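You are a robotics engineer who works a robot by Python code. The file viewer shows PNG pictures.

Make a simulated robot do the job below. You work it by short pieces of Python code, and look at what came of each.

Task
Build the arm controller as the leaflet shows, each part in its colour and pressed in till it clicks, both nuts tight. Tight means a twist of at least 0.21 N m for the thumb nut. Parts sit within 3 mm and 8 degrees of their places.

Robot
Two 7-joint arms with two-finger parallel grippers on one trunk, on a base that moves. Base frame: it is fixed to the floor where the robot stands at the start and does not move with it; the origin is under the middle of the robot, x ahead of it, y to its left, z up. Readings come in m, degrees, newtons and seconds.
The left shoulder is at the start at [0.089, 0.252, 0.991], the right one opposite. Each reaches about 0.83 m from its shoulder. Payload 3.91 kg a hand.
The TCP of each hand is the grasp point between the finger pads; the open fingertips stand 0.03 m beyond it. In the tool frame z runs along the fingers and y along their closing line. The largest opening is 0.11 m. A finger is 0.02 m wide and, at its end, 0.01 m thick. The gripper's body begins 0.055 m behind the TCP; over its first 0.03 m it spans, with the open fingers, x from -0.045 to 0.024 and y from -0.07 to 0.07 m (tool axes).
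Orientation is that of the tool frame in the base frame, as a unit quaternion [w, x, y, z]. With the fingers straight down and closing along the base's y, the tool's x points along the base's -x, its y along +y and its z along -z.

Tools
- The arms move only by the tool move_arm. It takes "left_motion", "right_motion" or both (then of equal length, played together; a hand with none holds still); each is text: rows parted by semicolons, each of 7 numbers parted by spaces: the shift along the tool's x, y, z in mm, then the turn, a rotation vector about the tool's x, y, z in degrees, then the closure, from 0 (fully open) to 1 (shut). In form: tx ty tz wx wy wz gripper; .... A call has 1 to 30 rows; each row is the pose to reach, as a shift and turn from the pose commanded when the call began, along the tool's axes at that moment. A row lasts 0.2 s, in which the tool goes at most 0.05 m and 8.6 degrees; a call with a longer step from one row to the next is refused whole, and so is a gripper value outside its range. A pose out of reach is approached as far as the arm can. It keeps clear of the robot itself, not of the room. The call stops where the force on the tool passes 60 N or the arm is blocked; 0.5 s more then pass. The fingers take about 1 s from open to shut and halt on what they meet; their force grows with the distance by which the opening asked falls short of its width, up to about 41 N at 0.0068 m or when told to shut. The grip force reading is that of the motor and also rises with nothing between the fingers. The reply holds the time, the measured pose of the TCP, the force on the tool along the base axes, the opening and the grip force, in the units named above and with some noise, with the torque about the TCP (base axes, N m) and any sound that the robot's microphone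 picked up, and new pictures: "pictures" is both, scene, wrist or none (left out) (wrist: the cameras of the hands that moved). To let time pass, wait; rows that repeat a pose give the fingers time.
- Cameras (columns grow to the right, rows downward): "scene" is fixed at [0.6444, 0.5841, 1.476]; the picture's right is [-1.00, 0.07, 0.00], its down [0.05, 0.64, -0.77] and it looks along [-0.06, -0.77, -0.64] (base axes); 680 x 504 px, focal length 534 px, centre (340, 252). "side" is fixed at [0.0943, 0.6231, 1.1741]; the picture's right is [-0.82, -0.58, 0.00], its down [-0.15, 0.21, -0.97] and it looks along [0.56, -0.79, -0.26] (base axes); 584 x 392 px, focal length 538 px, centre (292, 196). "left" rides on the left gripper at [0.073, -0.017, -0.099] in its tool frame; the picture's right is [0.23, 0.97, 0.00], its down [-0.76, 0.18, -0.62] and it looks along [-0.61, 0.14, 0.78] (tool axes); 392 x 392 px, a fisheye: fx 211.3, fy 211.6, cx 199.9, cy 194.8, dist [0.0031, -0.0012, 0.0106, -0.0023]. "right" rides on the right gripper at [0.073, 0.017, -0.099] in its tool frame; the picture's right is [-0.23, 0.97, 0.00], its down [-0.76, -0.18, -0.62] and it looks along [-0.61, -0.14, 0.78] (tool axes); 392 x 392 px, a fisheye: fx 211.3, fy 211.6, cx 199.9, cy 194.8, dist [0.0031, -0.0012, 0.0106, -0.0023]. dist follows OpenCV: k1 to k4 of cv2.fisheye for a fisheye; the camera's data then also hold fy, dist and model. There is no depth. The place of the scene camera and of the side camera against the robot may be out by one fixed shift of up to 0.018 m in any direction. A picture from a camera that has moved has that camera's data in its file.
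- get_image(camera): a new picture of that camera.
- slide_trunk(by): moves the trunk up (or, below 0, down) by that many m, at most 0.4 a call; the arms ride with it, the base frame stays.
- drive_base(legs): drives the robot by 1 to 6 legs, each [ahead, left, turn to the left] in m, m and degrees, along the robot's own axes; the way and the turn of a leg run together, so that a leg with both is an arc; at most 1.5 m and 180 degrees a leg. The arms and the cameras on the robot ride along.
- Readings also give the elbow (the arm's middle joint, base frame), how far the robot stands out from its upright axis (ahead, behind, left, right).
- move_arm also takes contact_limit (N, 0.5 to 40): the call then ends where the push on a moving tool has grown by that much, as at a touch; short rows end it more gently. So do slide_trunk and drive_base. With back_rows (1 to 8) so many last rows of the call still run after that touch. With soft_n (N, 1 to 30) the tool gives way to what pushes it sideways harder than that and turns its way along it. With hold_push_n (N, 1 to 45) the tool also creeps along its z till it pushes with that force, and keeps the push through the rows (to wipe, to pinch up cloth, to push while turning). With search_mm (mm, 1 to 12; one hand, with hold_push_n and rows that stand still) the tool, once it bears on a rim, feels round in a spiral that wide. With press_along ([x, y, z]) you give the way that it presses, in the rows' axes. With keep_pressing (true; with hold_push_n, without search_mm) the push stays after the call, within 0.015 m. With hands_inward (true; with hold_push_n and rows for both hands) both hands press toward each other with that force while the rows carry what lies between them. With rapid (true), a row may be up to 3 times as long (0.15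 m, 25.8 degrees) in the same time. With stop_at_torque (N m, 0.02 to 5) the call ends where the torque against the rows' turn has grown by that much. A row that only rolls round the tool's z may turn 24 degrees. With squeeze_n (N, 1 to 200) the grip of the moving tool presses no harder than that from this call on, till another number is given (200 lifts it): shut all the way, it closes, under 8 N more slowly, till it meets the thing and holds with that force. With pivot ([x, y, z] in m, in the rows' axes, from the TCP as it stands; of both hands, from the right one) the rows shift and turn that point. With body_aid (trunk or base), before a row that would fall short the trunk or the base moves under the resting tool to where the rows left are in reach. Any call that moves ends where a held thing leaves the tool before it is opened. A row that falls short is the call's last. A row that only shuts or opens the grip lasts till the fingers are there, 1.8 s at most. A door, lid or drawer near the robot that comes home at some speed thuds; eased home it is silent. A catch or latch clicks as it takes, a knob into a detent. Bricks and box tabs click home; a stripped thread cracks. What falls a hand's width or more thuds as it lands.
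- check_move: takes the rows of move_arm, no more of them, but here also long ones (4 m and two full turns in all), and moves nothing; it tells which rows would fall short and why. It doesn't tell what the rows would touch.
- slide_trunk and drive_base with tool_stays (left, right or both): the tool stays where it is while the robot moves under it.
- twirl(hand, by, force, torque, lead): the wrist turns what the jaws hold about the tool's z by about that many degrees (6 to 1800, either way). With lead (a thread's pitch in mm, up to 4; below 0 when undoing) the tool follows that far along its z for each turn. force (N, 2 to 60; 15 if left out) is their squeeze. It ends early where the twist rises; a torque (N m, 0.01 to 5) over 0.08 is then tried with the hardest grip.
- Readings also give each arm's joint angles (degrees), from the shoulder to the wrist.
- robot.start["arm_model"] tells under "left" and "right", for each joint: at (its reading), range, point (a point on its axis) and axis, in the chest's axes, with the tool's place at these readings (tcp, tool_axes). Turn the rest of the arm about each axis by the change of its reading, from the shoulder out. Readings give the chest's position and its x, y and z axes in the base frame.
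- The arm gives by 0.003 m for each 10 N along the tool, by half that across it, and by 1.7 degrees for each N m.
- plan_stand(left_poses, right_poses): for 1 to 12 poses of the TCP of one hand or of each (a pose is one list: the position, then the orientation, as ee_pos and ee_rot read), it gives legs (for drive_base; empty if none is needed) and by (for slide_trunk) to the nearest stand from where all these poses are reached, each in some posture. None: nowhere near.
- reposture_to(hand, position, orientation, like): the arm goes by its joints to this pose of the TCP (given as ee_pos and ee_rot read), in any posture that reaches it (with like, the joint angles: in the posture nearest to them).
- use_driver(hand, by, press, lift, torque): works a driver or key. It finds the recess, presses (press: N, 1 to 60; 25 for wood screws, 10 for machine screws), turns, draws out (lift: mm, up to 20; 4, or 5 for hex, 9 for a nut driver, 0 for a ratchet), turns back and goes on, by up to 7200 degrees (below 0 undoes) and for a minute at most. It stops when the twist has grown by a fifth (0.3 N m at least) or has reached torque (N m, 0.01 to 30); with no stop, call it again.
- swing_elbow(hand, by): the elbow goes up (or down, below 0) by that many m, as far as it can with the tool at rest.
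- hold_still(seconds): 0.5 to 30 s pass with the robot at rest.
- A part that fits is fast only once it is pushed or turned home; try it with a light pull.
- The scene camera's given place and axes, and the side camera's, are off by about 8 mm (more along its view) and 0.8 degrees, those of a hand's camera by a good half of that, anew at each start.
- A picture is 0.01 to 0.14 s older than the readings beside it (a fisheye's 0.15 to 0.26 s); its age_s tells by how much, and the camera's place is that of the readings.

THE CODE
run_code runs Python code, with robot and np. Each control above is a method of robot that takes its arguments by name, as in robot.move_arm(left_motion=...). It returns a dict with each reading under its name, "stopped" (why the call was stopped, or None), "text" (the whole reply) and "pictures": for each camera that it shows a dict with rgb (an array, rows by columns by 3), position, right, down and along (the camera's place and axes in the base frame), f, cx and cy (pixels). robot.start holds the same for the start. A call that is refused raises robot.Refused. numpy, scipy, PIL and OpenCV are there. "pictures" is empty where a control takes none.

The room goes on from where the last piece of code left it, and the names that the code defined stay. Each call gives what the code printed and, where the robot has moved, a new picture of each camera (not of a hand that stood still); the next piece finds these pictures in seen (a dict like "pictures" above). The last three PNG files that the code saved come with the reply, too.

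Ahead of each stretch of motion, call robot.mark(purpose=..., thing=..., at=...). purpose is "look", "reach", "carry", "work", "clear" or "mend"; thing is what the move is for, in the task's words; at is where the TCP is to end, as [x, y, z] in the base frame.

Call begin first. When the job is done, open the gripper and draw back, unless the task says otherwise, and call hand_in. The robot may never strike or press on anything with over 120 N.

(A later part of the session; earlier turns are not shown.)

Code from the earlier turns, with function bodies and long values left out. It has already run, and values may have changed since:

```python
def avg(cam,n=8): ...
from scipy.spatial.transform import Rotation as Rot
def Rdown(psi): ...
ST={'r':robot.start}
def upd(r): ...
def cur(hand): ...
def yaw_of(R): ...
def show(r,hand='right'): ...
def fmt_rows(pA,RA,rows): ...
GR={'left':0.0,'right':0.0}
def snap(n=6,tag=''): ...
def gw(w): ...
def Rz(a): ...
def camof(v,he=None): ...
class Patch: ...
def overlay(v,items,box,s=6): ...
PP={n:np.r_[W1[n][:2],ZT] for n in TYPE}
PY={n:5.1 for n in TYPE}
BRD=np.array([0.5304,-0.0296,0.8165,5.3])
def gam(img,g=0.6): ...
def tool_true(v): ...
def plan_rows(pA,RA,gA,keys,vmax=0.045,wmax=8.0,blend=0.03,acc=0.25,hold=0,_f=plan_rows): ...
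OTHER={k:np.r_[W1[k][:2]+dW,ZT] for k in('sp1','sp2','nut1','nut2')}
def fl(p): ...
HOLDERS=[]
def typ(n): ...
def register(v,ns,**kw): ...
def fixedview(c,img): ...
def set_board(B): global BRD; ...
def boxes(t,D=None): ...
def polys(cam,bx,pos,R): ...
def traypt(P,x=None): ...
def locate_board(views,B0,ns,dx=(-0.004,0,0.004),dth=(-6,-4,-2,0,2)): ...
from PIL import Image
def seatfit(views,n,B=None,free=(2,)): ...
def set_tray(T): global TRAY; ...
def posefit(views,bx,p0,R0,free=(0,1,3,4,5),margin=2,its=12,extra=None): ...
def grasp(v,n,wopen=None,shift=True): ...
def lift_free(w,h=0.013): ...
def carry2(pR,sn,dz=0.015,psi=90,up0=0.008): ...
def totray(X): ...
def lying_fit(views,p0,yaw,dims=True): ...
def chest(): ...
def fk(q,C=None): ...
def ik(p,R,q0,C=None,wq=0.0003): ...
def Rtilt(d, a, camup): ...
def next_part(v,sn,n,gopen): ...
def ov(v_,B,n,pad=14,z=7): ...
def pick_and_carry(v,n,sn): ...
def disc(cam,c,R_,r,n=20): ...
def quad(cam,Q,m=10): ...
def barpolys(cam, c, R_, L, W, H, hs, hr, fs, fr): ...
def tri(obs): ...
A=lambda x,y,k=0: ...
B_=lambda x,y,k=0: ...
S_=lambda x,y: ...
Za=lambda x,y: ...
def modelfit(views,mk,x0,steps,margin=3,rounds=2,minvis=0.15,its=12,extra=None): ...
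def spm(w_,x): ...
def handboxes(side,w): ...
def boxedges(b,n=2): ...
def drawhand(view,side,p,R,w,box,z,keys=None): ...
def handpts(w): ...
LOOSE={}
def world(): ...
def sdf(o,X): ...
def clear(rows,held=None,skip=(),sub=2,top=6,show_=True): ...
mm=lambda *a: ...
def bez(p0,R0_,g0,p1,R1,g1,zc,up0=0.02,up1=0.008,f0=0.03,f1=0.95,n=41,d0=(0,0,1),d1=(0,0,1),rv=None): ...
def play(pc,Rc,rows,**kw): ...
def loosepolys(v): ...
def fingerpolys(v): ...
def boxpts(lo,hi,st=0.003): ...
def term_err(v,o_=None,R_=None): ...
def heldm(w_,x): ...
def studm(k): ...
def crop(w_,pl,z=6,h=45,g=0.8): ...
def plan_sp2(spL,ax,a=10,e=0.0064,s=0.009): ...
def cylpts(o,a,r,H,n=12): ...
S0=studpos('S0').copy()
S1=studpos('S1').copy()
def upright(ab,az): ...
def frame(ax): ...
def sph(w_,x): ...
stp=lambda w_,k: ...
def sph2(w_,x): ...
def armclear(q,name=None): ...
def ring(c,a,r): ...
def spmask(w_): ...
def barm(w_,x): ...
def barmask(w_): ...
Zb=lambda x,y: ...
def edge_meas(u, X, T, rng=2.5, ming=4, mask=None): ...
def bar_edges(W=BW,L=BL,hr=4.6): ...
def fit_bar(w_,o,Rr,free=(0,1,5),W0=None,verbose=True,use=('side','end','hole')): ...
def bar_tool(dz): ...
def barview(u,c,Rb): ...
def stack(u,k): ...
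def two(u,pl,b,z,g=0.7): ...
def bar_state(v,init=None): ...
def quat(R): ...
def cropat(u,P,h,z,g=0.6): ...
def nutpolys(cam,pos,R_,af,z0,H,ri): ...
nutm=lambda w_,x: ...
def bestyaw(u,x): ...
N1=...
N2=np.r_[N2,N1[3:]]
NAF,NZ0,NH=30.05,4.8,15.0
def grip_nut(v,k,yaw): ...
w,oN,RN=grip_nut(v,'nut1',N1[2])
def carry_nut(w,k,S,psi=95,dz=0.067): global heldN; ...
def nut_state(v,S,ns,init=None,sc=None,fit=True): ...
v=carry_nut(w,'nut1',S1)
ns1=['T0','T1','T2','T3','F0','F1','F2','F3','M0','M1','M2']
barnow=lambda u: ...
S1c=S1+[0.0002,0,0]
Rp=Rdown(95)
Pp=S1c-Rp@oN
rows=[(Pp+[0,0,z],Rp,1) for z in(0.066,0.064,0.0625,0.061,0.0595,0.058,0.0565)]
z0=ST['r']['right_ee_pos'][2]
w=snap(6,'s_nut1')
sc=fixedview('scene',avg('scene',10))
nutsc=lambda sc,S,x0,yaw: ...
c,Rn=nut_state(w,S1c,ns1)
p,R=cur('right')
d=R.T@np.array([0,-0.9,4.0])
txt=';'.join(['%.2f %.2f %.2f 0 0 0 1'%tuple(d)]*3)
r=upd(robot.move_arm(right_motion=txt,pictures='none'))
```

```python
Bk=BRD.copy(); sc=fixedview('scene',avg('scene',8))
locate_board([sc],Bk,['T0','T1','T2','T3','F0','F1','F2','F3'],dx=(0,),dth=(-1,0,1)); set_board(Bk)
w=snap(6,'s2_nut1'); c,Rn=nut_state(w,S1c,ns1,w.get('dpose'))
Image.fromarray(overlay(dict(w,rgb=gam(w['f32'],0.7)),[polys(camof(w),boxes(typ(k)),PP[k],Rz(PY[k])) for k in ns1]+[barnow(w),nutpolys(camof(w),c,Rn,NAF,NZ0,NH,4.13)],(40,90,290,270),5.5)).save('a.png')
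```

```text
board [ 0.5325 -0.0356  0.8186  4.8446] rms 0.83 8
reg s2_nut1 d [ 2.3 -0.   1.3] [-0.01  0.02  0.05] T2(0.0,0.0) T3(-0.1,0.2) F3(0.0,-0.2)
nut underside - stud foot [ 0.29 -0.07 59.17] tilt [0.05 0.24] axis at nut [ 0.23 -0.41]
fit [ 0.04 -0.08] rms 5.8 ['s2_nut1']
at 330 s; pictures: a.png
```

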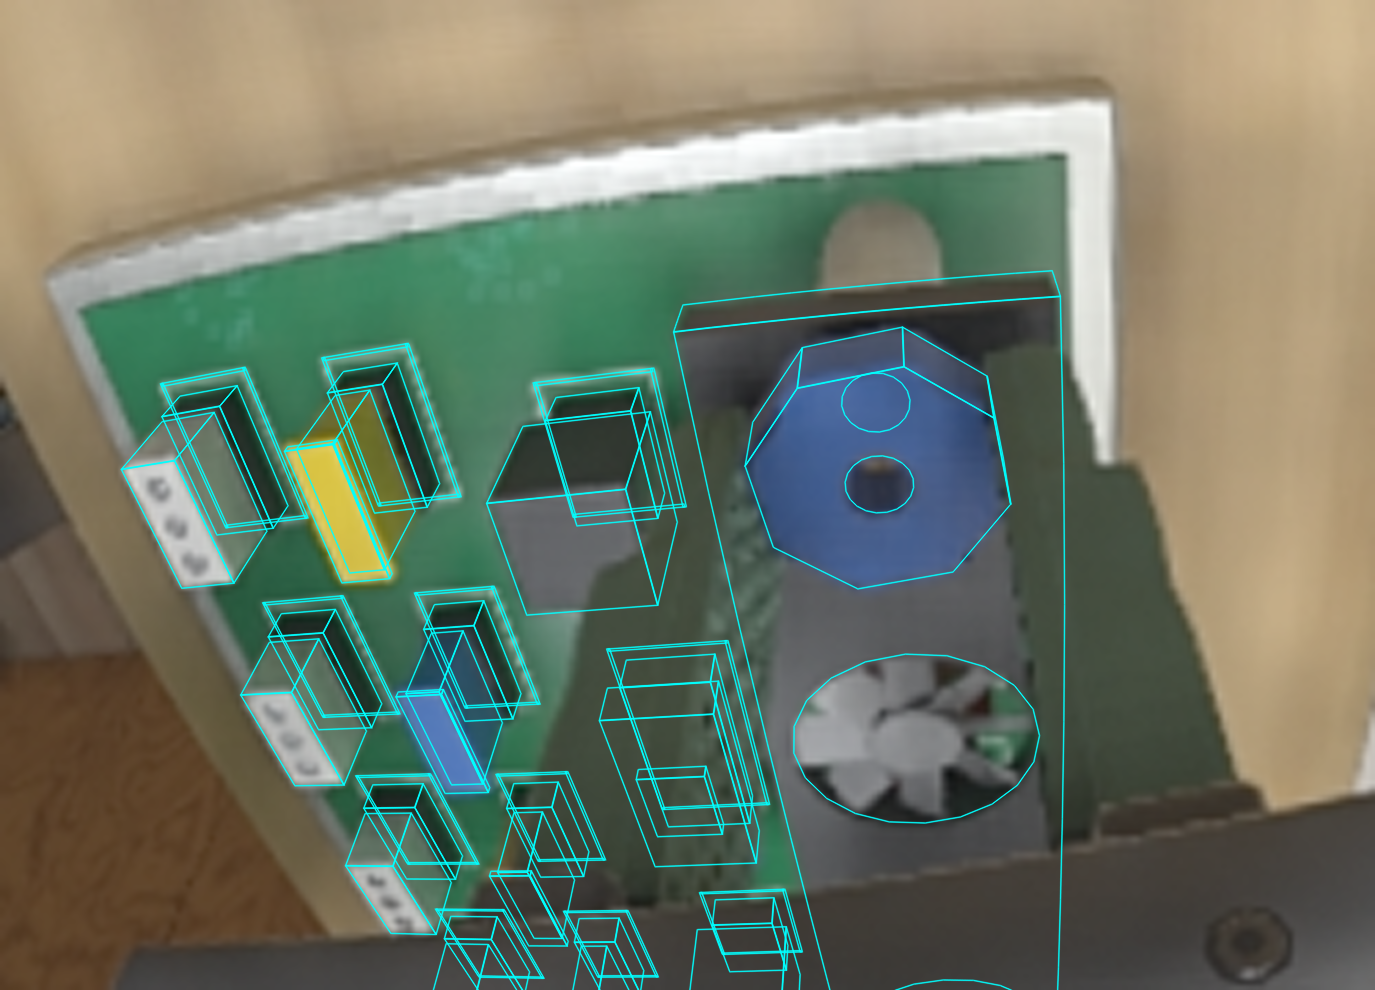

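```python
p,R=cur('right'); d=R.T@np.array([-0.4,-0.9,-2.0])
r=upd(robot.move_arm(right_motion='%.2f %.2f %.2f 0 0 0 1'%tuple(d),pictures='none')); show(r)
r=upd(robot.twirl(hand='right',by=720,force=15,torque=0.28,lead=1.25)); show(r)
GR['right']=gw(r['right_width'])
def nut_free(w,S,ns,sc=None,z0=57.,init=None):
    register(w,ns,sp=0.003,sr=0.15,rounds=3,store=False,minvis=0.75,init=init); p,R=tool_true(w)
    mk=lambda u,x:nutpolys(camof(u),S+[0,0,x[0]/1000],Rz(x[1]),NAF,NZ0,NH,4.13)
    cs=[(np.mean(Patch(w,mk(w,[z,a]),margin=2).res(mk(w,[z,a]))**2),z,a) for z in(z0-2,z0,z0+2) for a in range(0,45,5)]; _,z,a=min(cs)
    x=modelfit([w],mk,[z,a],[0.2,1],margin=2)
    print('tool axis - stud',((p+R@[0,0,0.025]-S)*1000).round(1)[:2],'fingertips over nut underside %.1f'%((p[2]-S[2]-0.0315)*1000-x[0]),'flats off the pads by %.1f'%((x[1]-yaw_of(R)+22.5)%45-22.5))
    Image.fromarray(crop(w,mk(w,x),9,34,0.7)).save('a.png'); return x
w=snap(6,'w1_nut1'); x=nut_free(w,S1c,ns1,z0=56.5)
```

```text
t 330.0 stop None p [0.5866 0.0828 0.9132] yaw -77.09 tilt [0. 0.] F [1.7, -1.5, -3.5] M [-0.01, -0.07, -0.01] w 0.029 gf 40.8
   q [111.5, 3.2, -75.6, 85.4, 79.4, -103.0, 160.9] elb [0.526, -0.2087, 1.0419] chest [0.1615, 0.0037, 1.0968]
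   >> right joints allow a turn about the tool's z of: [10.0, -330.0]
   >> stops so far: 1
t 386.7 stop None p [0.5862 0.0825 0.9111] yaw 102.50 tilt [0.79 0.25] F [0.5, -0.5, -0.8] M [0.01, 0.0, 0.01] w 0.0455 gf 0.0
   q [107.6, 2.4, -71.5, 86.2, 74.3, -106.1, -19.3] elb [0.5225, -0.2103, 1.0206] chest [0.161, 0.0035, 1.0968]
   >> stops so far: 1
   >> fingers rolled: 720.0
   >> strokes: 6
reg w1_nut1 d [-1.4 -1.  -0. ] [0.02 0.05 0.06] T2(0.0,-0.1) T3(0.2,-0.1) F2(-0.2,0.2) F3(0.0,0.1) M2(-0.0,-0.2)
fit [56.08 11.27] rms 5.9 ['w1_nut1']
tool axis - stud [ 0.2 -0.7] fingertips over nut underside 4.4 flats off the pads by -1.4
at 387 s; pictures: scene, right, side, a.png
```

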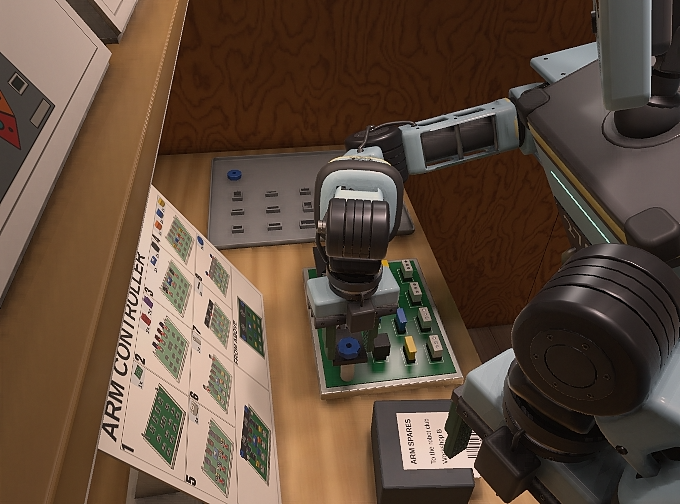

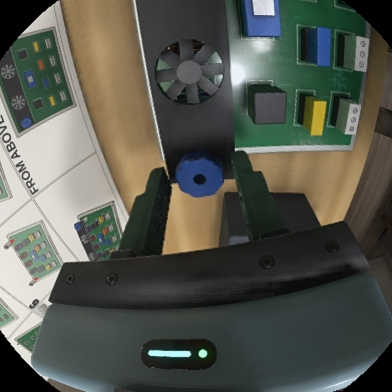

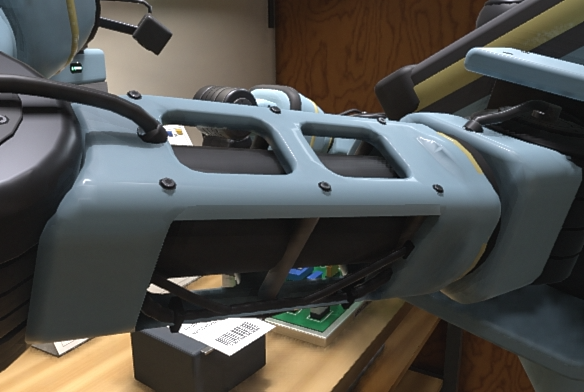

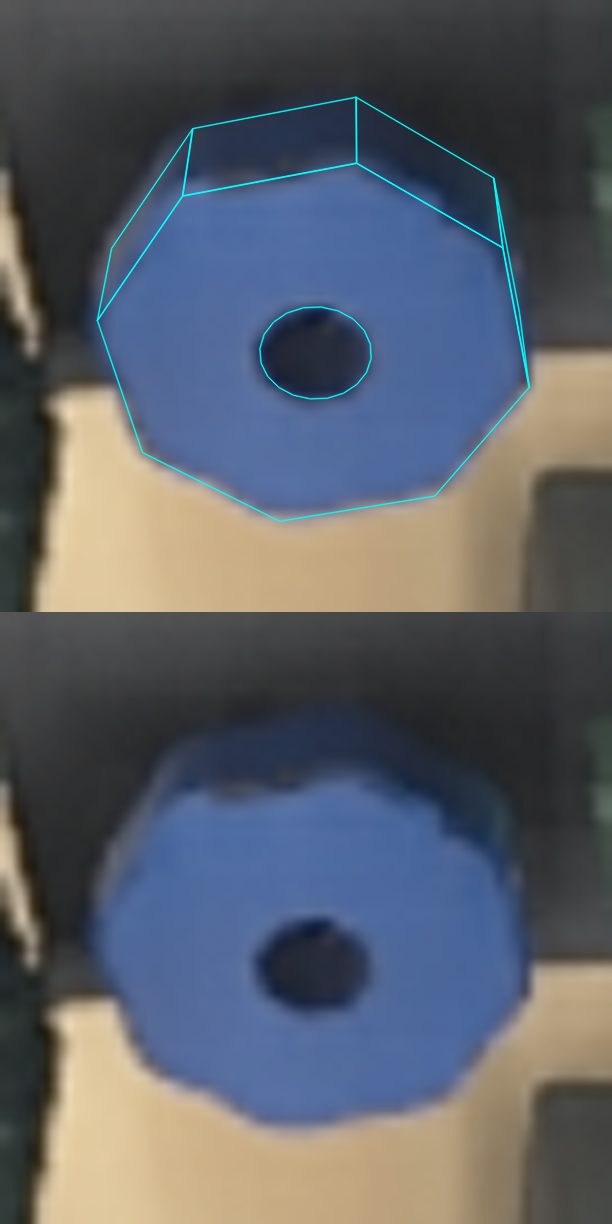

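```python
r=upd(robot.twirl(hand='right',by=900,force=15,torque=0.28,lead=1.25)); show(r)
GR['right']=gw(r['right_width'])
w=snap(6,'w2_nut1'); x=nut_free(w,S1c,ns1,z0=54.5)
```

```text
t 434.6 stop the twist at the wrist rose to the torque asked for p [0.5866 0.0838 0.9062] yaw 115.06 tilt [0.61 0.97] F [-0.1, 0.7, 0.5] M [0.02, 0.0, -0.01] w 0.0458 gf 0.0
   q [107.2, 2.7, -71.5, 86.5, 74.3, -105.4, -32.0] elb [0.5223, -0.2128, 1.0165] chest [0.161, 0.0035, 1.0968]
   >> stops so far: 1
   >> fingers rolled: 572.0
   >> strokes: 6
   >> stopped: the twist at the wrist rose to the torque asked for
reg w2_nut1 d [-1.4 -3.2 -0.2] [-0.    0.11  0.14] T2(0.2,-0.0) T3(0.3,-0.1) F2(-0.2,0.1) F3(-0.1,-0.0) M1(-0.2,0.1) M2(0.0,-0.2)
fit [54.09 24.56] rms 6.0 ['w2_nut1']
tool axis - stud [-0.   0.1] fingertips over nut underside 3.4 flats off the pads by -0.7
at 435 s; pictures: scene, right, side, a.png
```

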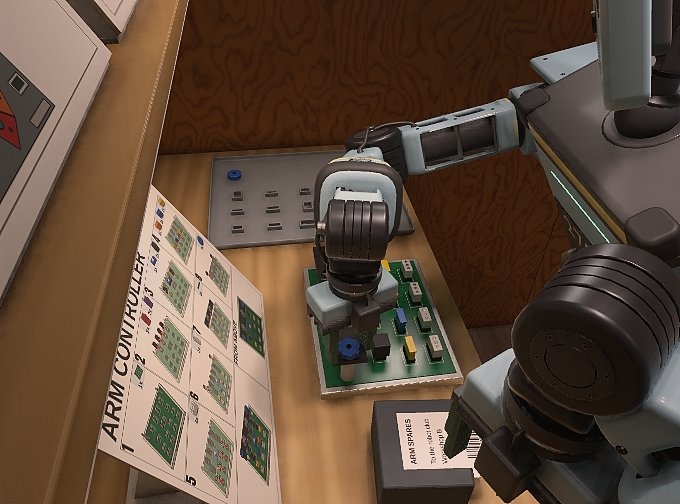

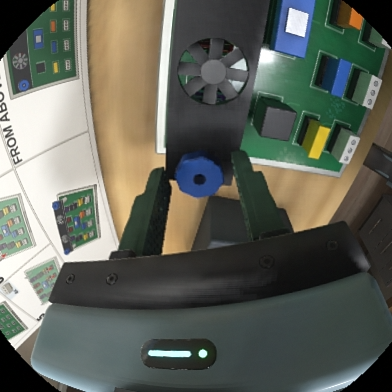

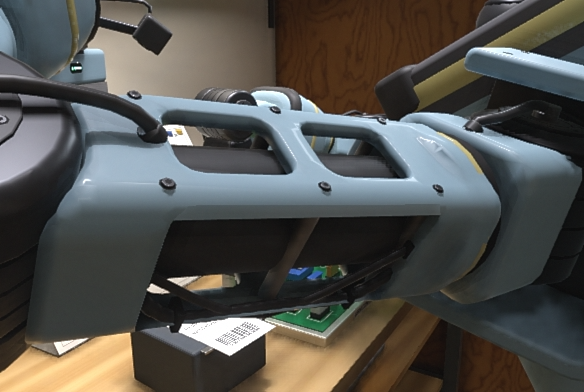

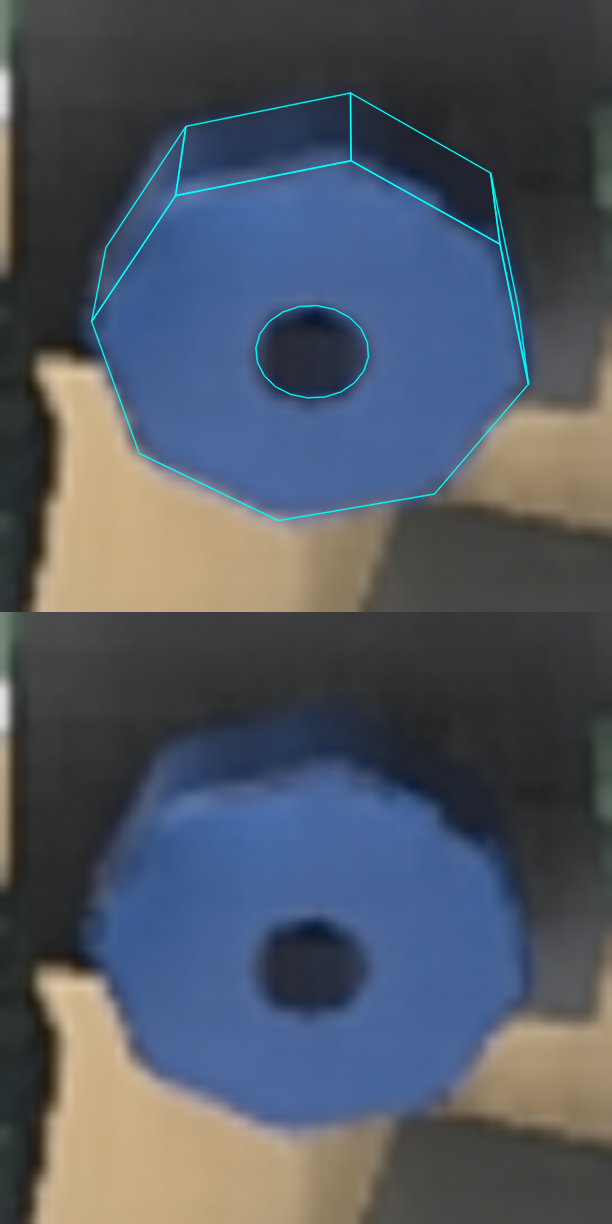

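```python
def test_tight(x,w,S,lim=0.27):
    p,R=tool_true(w); off=(x[1]-yaw_of(R)+22.5)%45-22.5; a0=-off+0.3
    dd=R.T@(np.r_[S[:2],0]-np.r_[(p+R@[0,0,0.025])[:2],0])*1000
    r=upd(robot.move_arm(right_motion='%.2f %.2f 0 0 0 %.2f %.4f;%.2f %.2f 0 0 0 %.2f 1'%(dd[0],dd[1],a0,GR['right'],dd[0],dd[1],a0),pictures='none')); show(r); GR['right']=1
    y0=yaw_of(cur('right')[1])
    r=upd(robot.move_arm(right_motion=';'.join('0 0 0 0 0 %.2f 1'%(0.7*i) for i in range(1,21)),stop_at_torque=lim,pictures='none')); show(r)
    print('rolled %.2f'%(y0-yaw_of(cur('right')[1])))
    r=upd(robot.hold_still(seconds=0.5)); show(r)
    return snap(5,'tt')
robot.mark(purpose='work',thing='check that the left thumb nut is tight',at=fl(cur('right')[0]))
w2=test_tight(x,w,S1c); x2=nut_free(w2,S1c,ns1,z0=54.1); print(x,x2)
```

```text
t 435.3 stop None p [0.5868 0.0835 0.9062] yaw 113.82 tilt [0.72 0.9 ] F [-1.3, -0.3, 0.3] M [0.06, -0.15, -0.03] w 0.0293 gf 41.1
   q [108.8, 3.2, -73.1, 86.5, 75.9, -104.1, -30.3] elb [0.5236, -0.2116, 1.0244] chest [0.1605, 0.0044, 1.0954]
   >> right joints allow a turn about the tool's z of: [200.0, -140.0]
   >> stops so far: 1
t 436.3 stop stopped in row 3 (right hand): the torque grew by the amount asked; the commanded pose is now the measured one p [0.5868 0.0835 0.9062] yaw 113.57 tilt [0.63 0.96] F [1.4, 1.6, 0.4] M [-0.05, 0.14, -0.14] w 0.0293 gf 40.8
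   q [109.7, 3.5, -74.6, 86.5, 77.2, -102.8, -29.7] elb [0.5253, -0.2129, 1.0294] chest [0.1616, 0.0029, 1.0954]
   >> right joints allow a turn about the tool's z of: [200.0, -140.0]
   >> stops so far: 1
   >> stopped in row 3 (right hand): the torque grew by the amount asked; the commanded pose is now the measured one
rolled 0.25
t 436.8 stop None p [0.5868 0.0835 0.9062] yaw 113.66 tilt [0.63 0.96] F [-1.1, 0.0, -0.4] M [-0.01, -0.23, -0.01] w 0.0293 gf 40.9
   q [109.7, 3.5, -74.6, 86.5, 77.2, -102.8, -29.8] elb [0.5253, -0.2129, 1.0294] chest [0.1616, 0.0029, 1.0954]
   >> stops so far: 1
reg tt d [-0.7 -1.9  0.8] [-0.    0.09  0.12] T2(0.2,-0.1) T3(0.2,-0.0) F2(-0.1,0.1) F3(-0.1,0.0) M1(-0.1,0.1) M2(0.0,-0.1)
fit [54.33 24.42] rms 6.1 ['tt']
tool axis - stud [ 0.1 -0.1] fingertips over nut underside 3.2 flats off the pads by 0.6
[54.0934 24.5602] [54.3317 24.4218]
at 437 s; pictures: scene, right, side, a.png
```

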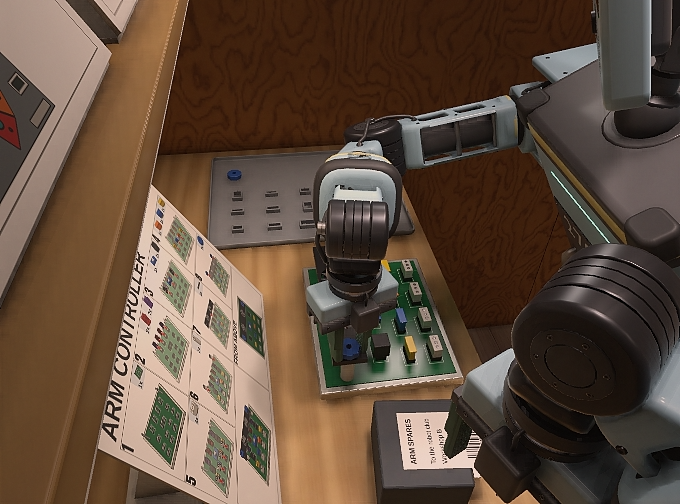

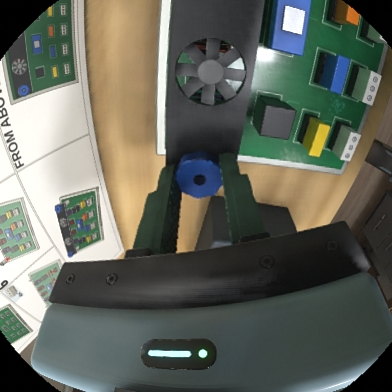

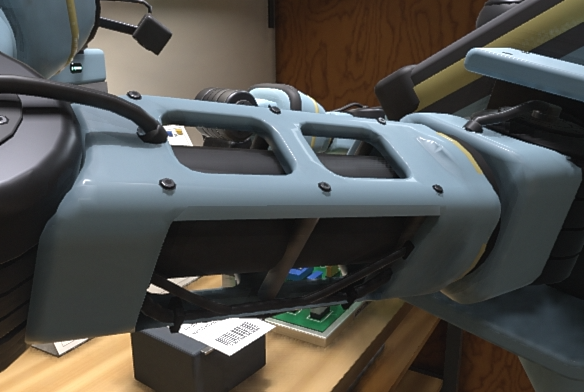

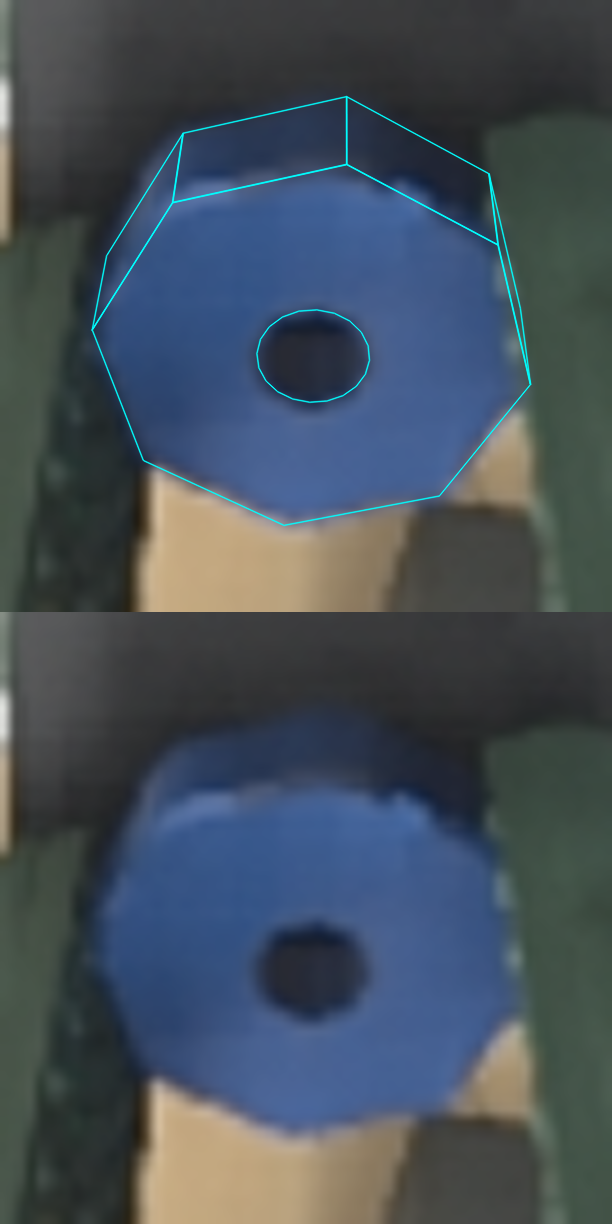

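```python
LOOSE['nutA']=('c',S1c+[0,0,0.0545+0.0075],np.eye(3),mm(16.3,7.5))
p,R=tool_true(w2); go=gw(0.046); top=p+[0.005,-0.06,0.05]
rows=[(p,R,go)]*2+plan_rows(p,R,go,[(p+[0,0,0.035],R,go),(top,Rdown(95),go)],blend=0.015)
clear(rows[2:])
robot.mark(purpose='clear',thing='blue thumb nut',at=fl(top))
r=play(p,R,rows)
robot.mark(purpose='reach',thing='second blue thumb nut',at=fl(OTHER['nut2']+[0,0,0.0355]))
r=upd(robot.drive_base(legs=[[0,-0.05,8]])); show(r); print(r['robot x, y, heading'],r['stands out'],r['left_ee_pos'])
```

```text
clear: tip+-nutA 6.6@0 | tip--nutA 6.8@0 | tip+-bar 13.6@0 | tip--bar 14.4@0 | fin+-nutA 19.5@0 | fin--nutA 20.1@0
8 rows: every row is in reach
t 439.0 stop None p [0.5913 0.0238 0.9569] yaw 94.94 tilt [ 0.17 -0.15] F [0.2, 0.1, 0.4] M [0.02, -0.01, 0.02] w 0.0462 gf 0.1
   q [121.1, 13.7, -79.4, 93.6, 90.7, -100.7, -10.9] elb [0.529, -0.2724, 1.0908] chest [0.1613, 0.0047, 1.0941]
   >> right joints allow a turn about the tool's z of: [180.0, -160.0]
   >> stops so far: 1
t 440.5 stop None p [0.5905 0.0419 0.9573] yaw 103.07 tilt [ 0.27 -0.21] F [0.1, -0.2, -0.1] M [0.02, 0.02, 0.03] w 0.0462 gf 0.1
   q [121.2, 13.5, -79.5, 93.5, 90.7, -100.8, -11.0] elb [0.5695, -0.2605, 1.0889] chest [0.1674, -0.0381, 1.0929]
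   >> stops so far: 1
[0.1143, -0.0516, 12.1] [0.542, 0.307, 0.624, 0.365] [0.4385, 0.3874, 1.0803]
at 440 s; pictures: scene, right, left, side
```

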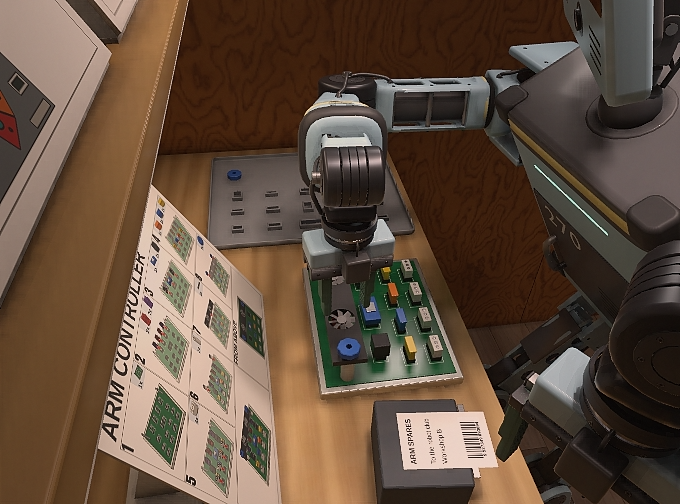

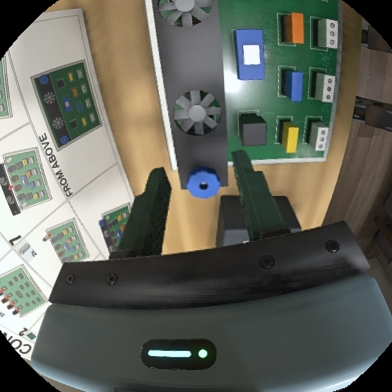

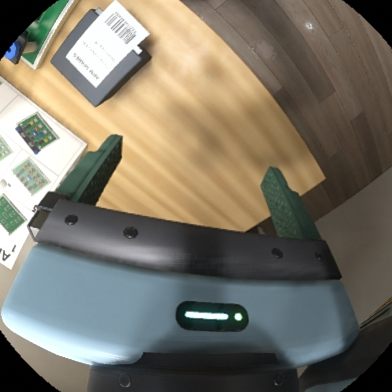

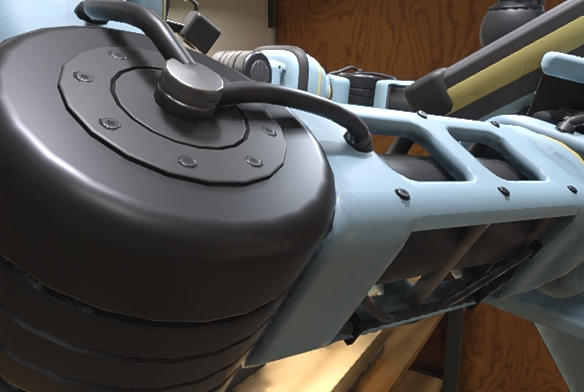

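```python
w=snap(5,'after_drive'); register(w,ns1,sp=0.006,sr=0.5,rounds=3,store=False,minvis=0.75); p,R=tool_true(w)
Rk=Rdown(N2[2]); Pk=OTHER['nut2']+[0,0,0.0355]; hov=Pk+[0,0,0.022]; go=gw(0.046)
keys=bez(p,R,go,hov,Rk,go,0.95,up0=0.0,up1=0.008,f0=0.02,f1=0.9)
rows=plan_rows(p,R,go,keys,blend=0,hold=2); cl=clear(rows,top=6)
print(robot.check_move(right_motion=fmt_rows(p,R,rows+[(Pk,Rk,go)]))['text'])
if cl>0.005:
    r=play(p,R,rows)
    if r:
        v=snap(8,'pre_nut2')
        register(v,HOLDERS,sp=0.006,sr=0.5,rounds=3,store=False,init=w['dpose']); p,R=tool_true(v); print((p-hov)*1000,np.degrees(Rot.from_matrix(R@Rk.T).as_rotvec()))
        y=modelfit([v],lambda w_,y:nutm(w_,[*y,*N1[3:]]),N2[:3],[0.2,0.2,1],margin=2,rounds=3); print(N2)
        Image.fromarray(crop(v,nutm(v,[*y,*N1[3:]]),9,32,0.7)).save('a.png')
```

```text
reg after_drive d [-0.5 -0.  -1.2] [-0.11  0.03  0.21] T1(0.1,0.0) T2(0.1,0.0) T3(0.0,-0.0) F1(-0.2,-0.1) F2(-0.1,0.0) F3(-0.1,-0.1) M1(0.1,0.1) M2(0.1,0.0)
clear: tip--nut2 12.9@16 | tip+-nut2 12.9@16 | tip+-tray 26.0@16 | tip--tray 26.0@16 | tip--rim2 27.3@16 | tip+-table 28.3@16
every row is in reach
19 rows: every row is in reach
t 444.4 stop None p [ 0.8009 -0.4986  0.8624] yaw 42.56 tilt [0. 0.] F [0.0, -0.3, 0.2] M [-0.01, 0.01, 0.0] w 0.0462 gf 0.0
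   q [111.1, 57.0, -77.1, 50.6, 82.8, -90.2, -37.5] elb [0.4905, -0.4957, 1.0564] chest [0.1667, -0.039, 1.0927]
   >> right joints allow a turn about the tool's z of: [210.0, -130.0]
   >> stops so far: 1
reg pre_nut2 d [-0.   0.1  0.6] [-0.23  0.12 -0.13] H_fuseY2(-0.1,0.1) H_fuseO(-0.0,0.0) H_term1(0.1,-0.0) H_term3(-0.1,-0.2) H_rel2(0.1,0.1)
[-3.5138 -2.5178  1.9053] [-0.2804  0.0214 -0.073 ]
fit [ 305.94 -198.56   42.7 ] rms 6.7 ['pre_nut2']
[ 305.3682 -198.221    42.678    30.0545    4.7656   14.9522    4.1269]
at 444 s; pictures: scene, right, side, a.png
```

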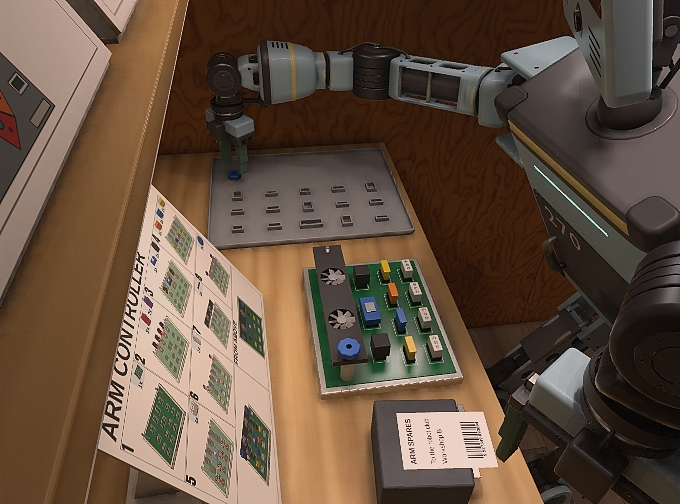

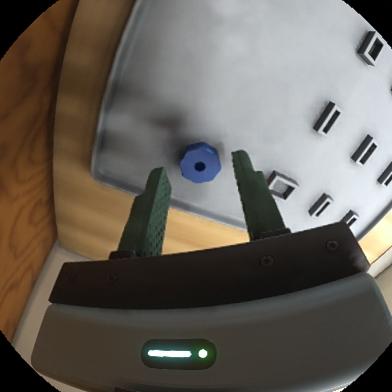

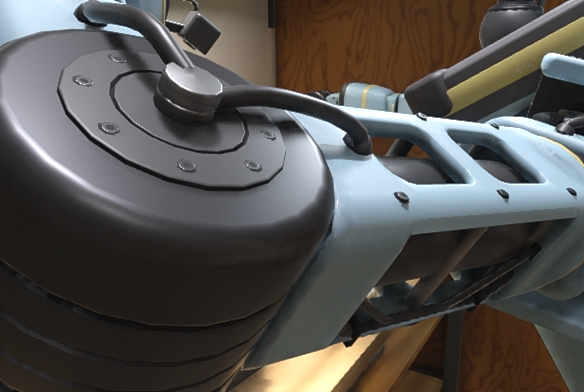

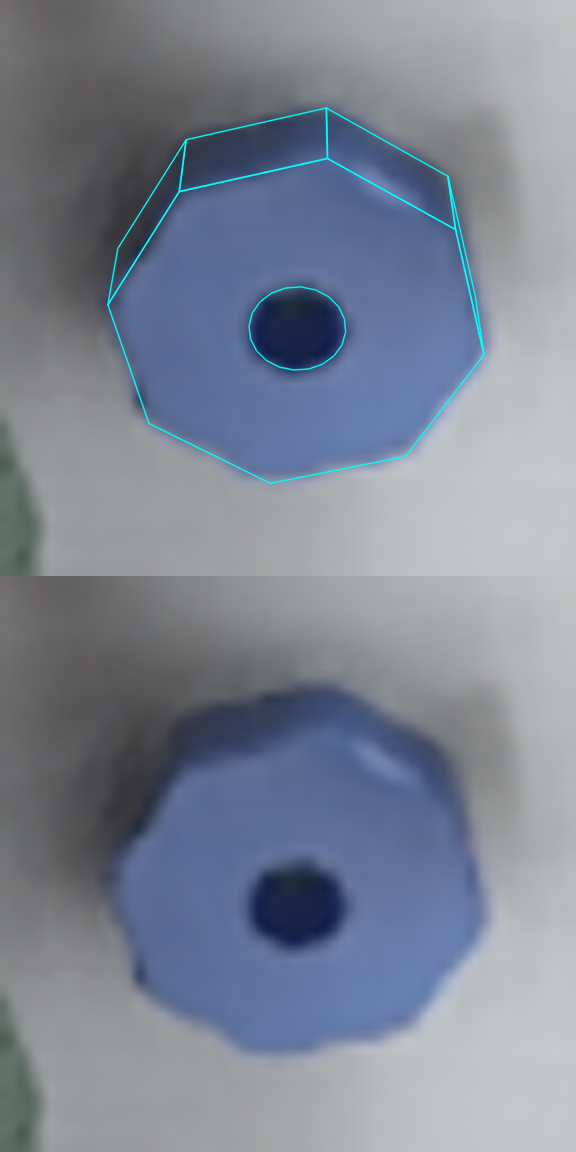

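```python
OTHER['nut2']=traypt((y[0],y[1],0))
w,oN,RN=grip_nut(v,'nut2',y[2])
if abs(ST['r']['right_width']-0.029)<0.001 and np.abs(oN[:2]).max()<0.0015:
    v=carry_nut(w,'nut2',S0,dz=0.068)
    c,Rn=nut_state(v,S0,ns1); sc=fixedview('scene',avg('scene',10))
    Image.fromarray(overlay(dict(v,rgb=gam(v['f32'],0.7)),[polys(camof(v),boxes(typ(k)),PP[k],Rz(PY[k])) for k in ns1]+[barnow(v),stack(v,'S0'),nutpolys(camof(v),c,Rn,NAF,NZ0,NH,4.13)],(130,100,360,260),6)).save('b.png')
```

```text
7 rows: every row is in reach
t 446.2 stop None p [ 0.8064 -0.4962  0.8358] yaw 42.71 tilt [0.2  0.45] F [-0.1, -1.2, 0.4] M [0.0, -0.02, -0.01] w 0.029 gf 40.9
   q [108.7, 54.9, -76.6, 46.9, 83.0, -87.4, -39.2] elb [0.4997, -0.4868, 1.0435] chest [0.1668, -0.039, 1.0927]
   >> right joints allow a turn about the tool's z of: [210.0, -130.0]
   >> stops so far: 1
reg g_nut2 d [-1.3 -0.6  0.8] [-0.08 -0.07 -0.08] H_fuseY2(-0.1,-0.1) H_fuseO(0.0,0.0) H_term3(0.0,-0.3) H_rel1(-0.2,0.2) H_red2(0.1,0.1)
[ 1.3668 -0.828  -1.0273] [ 0.3278 -0.2454 -0.1298]
fit [-0.03 -0.92 -1.94] rms 8.5 ['g_nut2']
in hand [ 1.3296  0.8306 34.4653] [-0.007   0.0013 -1.    ]
clear: held-S0 7.1@12 | held-bar 13.5@12 | tip+-S0 13.8@12 | tip--S0 15.1@12 | tip+-bar 16.5@12 | tip--bar 16.5@12
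16 rows: every row is in reach
t 449.6 stop None p [ 0.6091 -0.1421  0.9197] yaw 94.78 tilt [-0.32 -0.18] F [-1.1, 0.5, -0.7] M [-0.03, 0.02, 0.0] w 0.029 gf 41.0
   q [115.3, 44.9, -78.0, 114.2, 89.8, -99.2, -13.7] elb [0.5305, -0.439, 1.062] chest [0.1667, -0.0389, 1.093]
   >> right joints allow a turn about the tool's z of: [180.0, -150.0]
   >> stops so far: 1
reg h_nut2 d [-0.3 -0.4 -0.5] [0.   0.01 0.1 ] T0(0.1,0.1) T1(0.0,0.1) T2(0.2,0.0) F0(-0.2,-0.3) F1(-0.0,-0.1) F2(0.0,-0.1) M0(0.1,0.2)
nut underside - stud foot [ 0.99  1.81 67.44] tilt [0.3  0.17] axis at nut [1.7  3.21]
fit [-0.78 -0.95] rms 7.1 ['h_nut2']
at 450 s; pictures: scene, right, side, a.png, b.png
```

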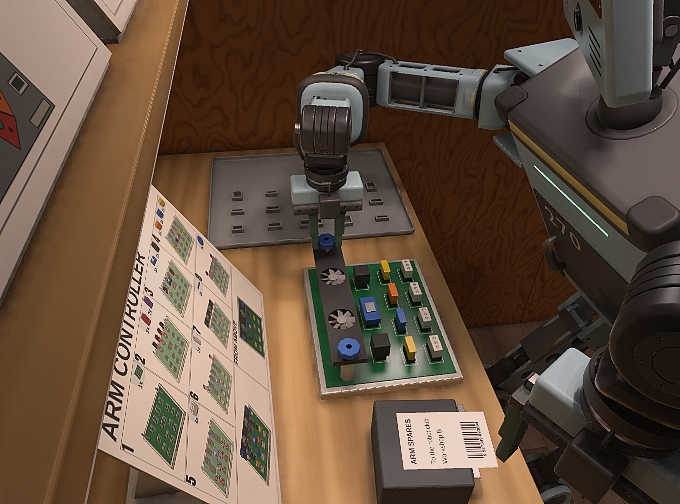

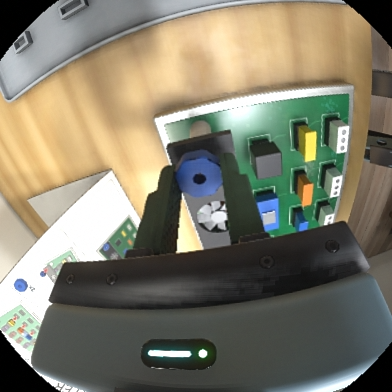

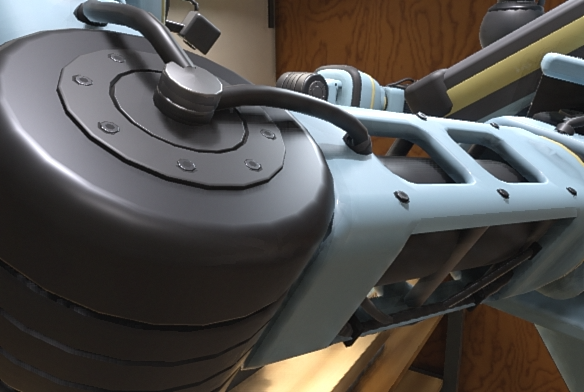

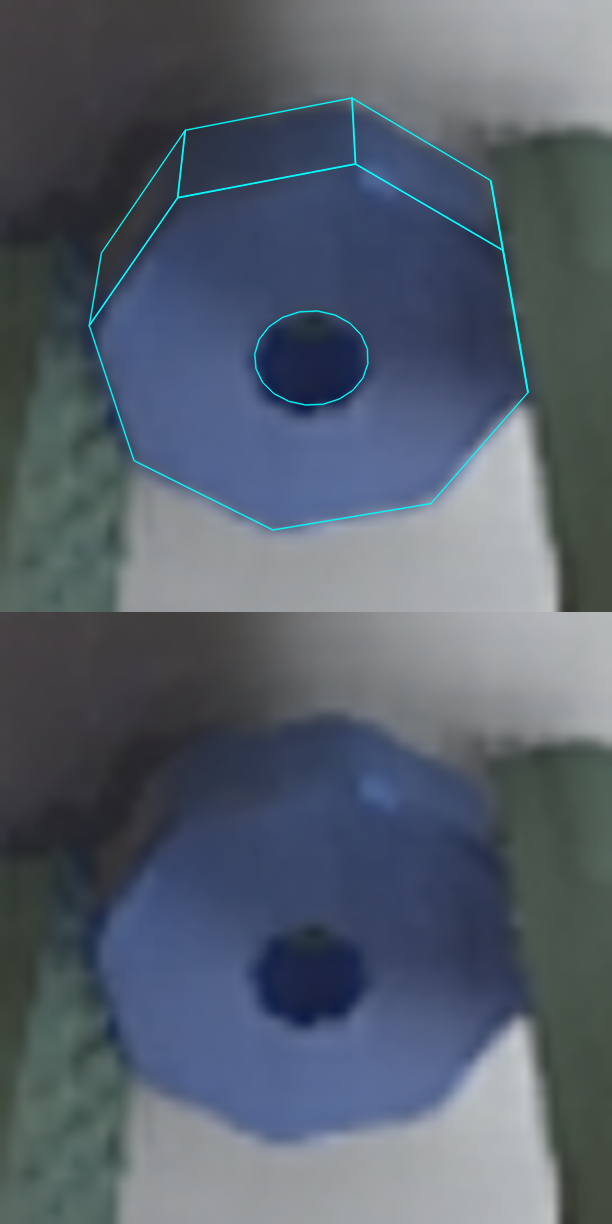

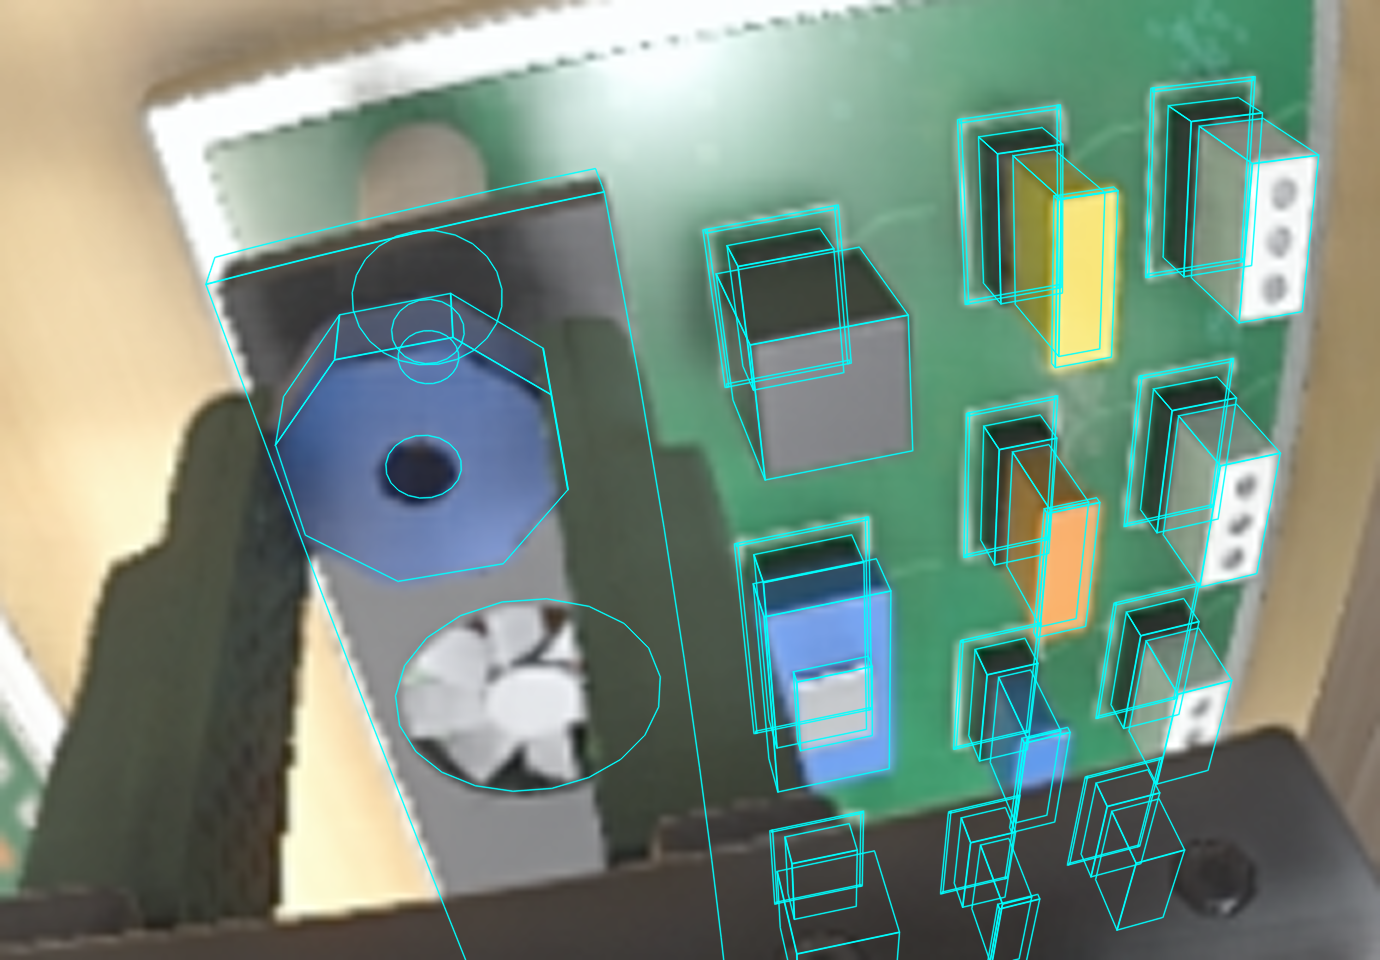

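```python
oN=oN+[-0.00078,-0.00095,0]; c,Rn=nut_state(v,S0,ns1,v['dpose'])
xs_=modelfit([sc],lambda u,x:nutpolys(camof(u),c+[x[0]/1000,x[1]/1000,0],Rn,NAF,NZ0,NH,4.13)[-2:],[0,0],[0.2,0.2],margin=1)
S0c=S0+Rz(BRD[3])@[0.0001,0,0]; Rp=Rdown(95); Pp=S0c-Rp@oN; p,R=tool_true(v)
robot.mark(purpose='carry',thing='blue thumb nut onto the right stud',at=fl(Pp+[0,0,0.060]))
rows=[(Pp+[0,0,z],Rp,1) for z in(0.0658,0.064,0.0625,0.061,0.0595,0.058,0.0565)]
r=play(p,R,rows,contact_limit=4)
w=snap(8,'t_nut2'); c,Rn=nut_state(w,S0c,ns1,v['dpose']); sc=fixedview('scene',avg('scene',10))
Image.fromarray(two(sc,[barnow(sc),stack(sc,'S0'),nutpolys(camof(sc),c,Rn,NAF,NZ0,NH,4.13)],(300,220,360,290),11,0.55)).save('b.png')
```

```text
reg h_nut2 d [-0.3 -0.4 -0.5] [0.   0.01 0.1 ] T0(0.1,0.1) T1(0.0,0.1) T2(0.2,0.0) F0(-0.2,-0.3) F1(-0.0,-0.1) F2(-0.0,-0.1) M0(0.1,0.2)
nut underside - stud foot [ 1.87  2.67 67.43] tilt [0.3  0.17] axis at nut [1.7  3.21]
fit [-0.01 -0.  ] rms 7.1 ['h_nut2']
fit [-0.04 -1.16] rms 7.4 ['scene_now']
7 rows: every row is in reach
t 451.4 stop stopped in row 7 (right hand): the force on the tool changed by as much as was asked; the commanded pose now lies on the row's line, as far along as the tool got p [ 0.6056 -0.1445  0.9128] yaw 95.19 tilt [0.07 0.25] F [0.6, 0.5, 0.1] M [-0.02, 0.08, -0.03] w 0.029 gf 41.0
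   q [114.2, 45.8, -78.2, 115.5, 88.6, -98.1, -14.0] elb [0.5262, -0.4426, 1.0566] chest [0.1668, -0.039, 1.0929]
   >> right joints allow a turn about the tool's z of: [180.0, -150.0]
   >> stops so far: 1
   >> stopped in row 7 (right hand): the force on the tool changed by as much as was asked; the commanded pose now lies on the row's line, as far along as the tool got
reg t_nut2 d [-0.9 -0.5 -0.9] [-0.01 -0.02  0.12] T0(0.0,0.1) T1(0.2,-0.0) F0(-0.2,-0.2) F1(-0.0,-0.1) M0(0.1,0.3)
nut underside - stud foot [-0.33  0.4  59.16] tilt [-0.09 -0.23] axis at nut [-0.5   0.94]
fit [ 0.07 -0.03] rms 7.2 ['t_nut2']
at 451 s; pictures: scene, right, side, b.png
```

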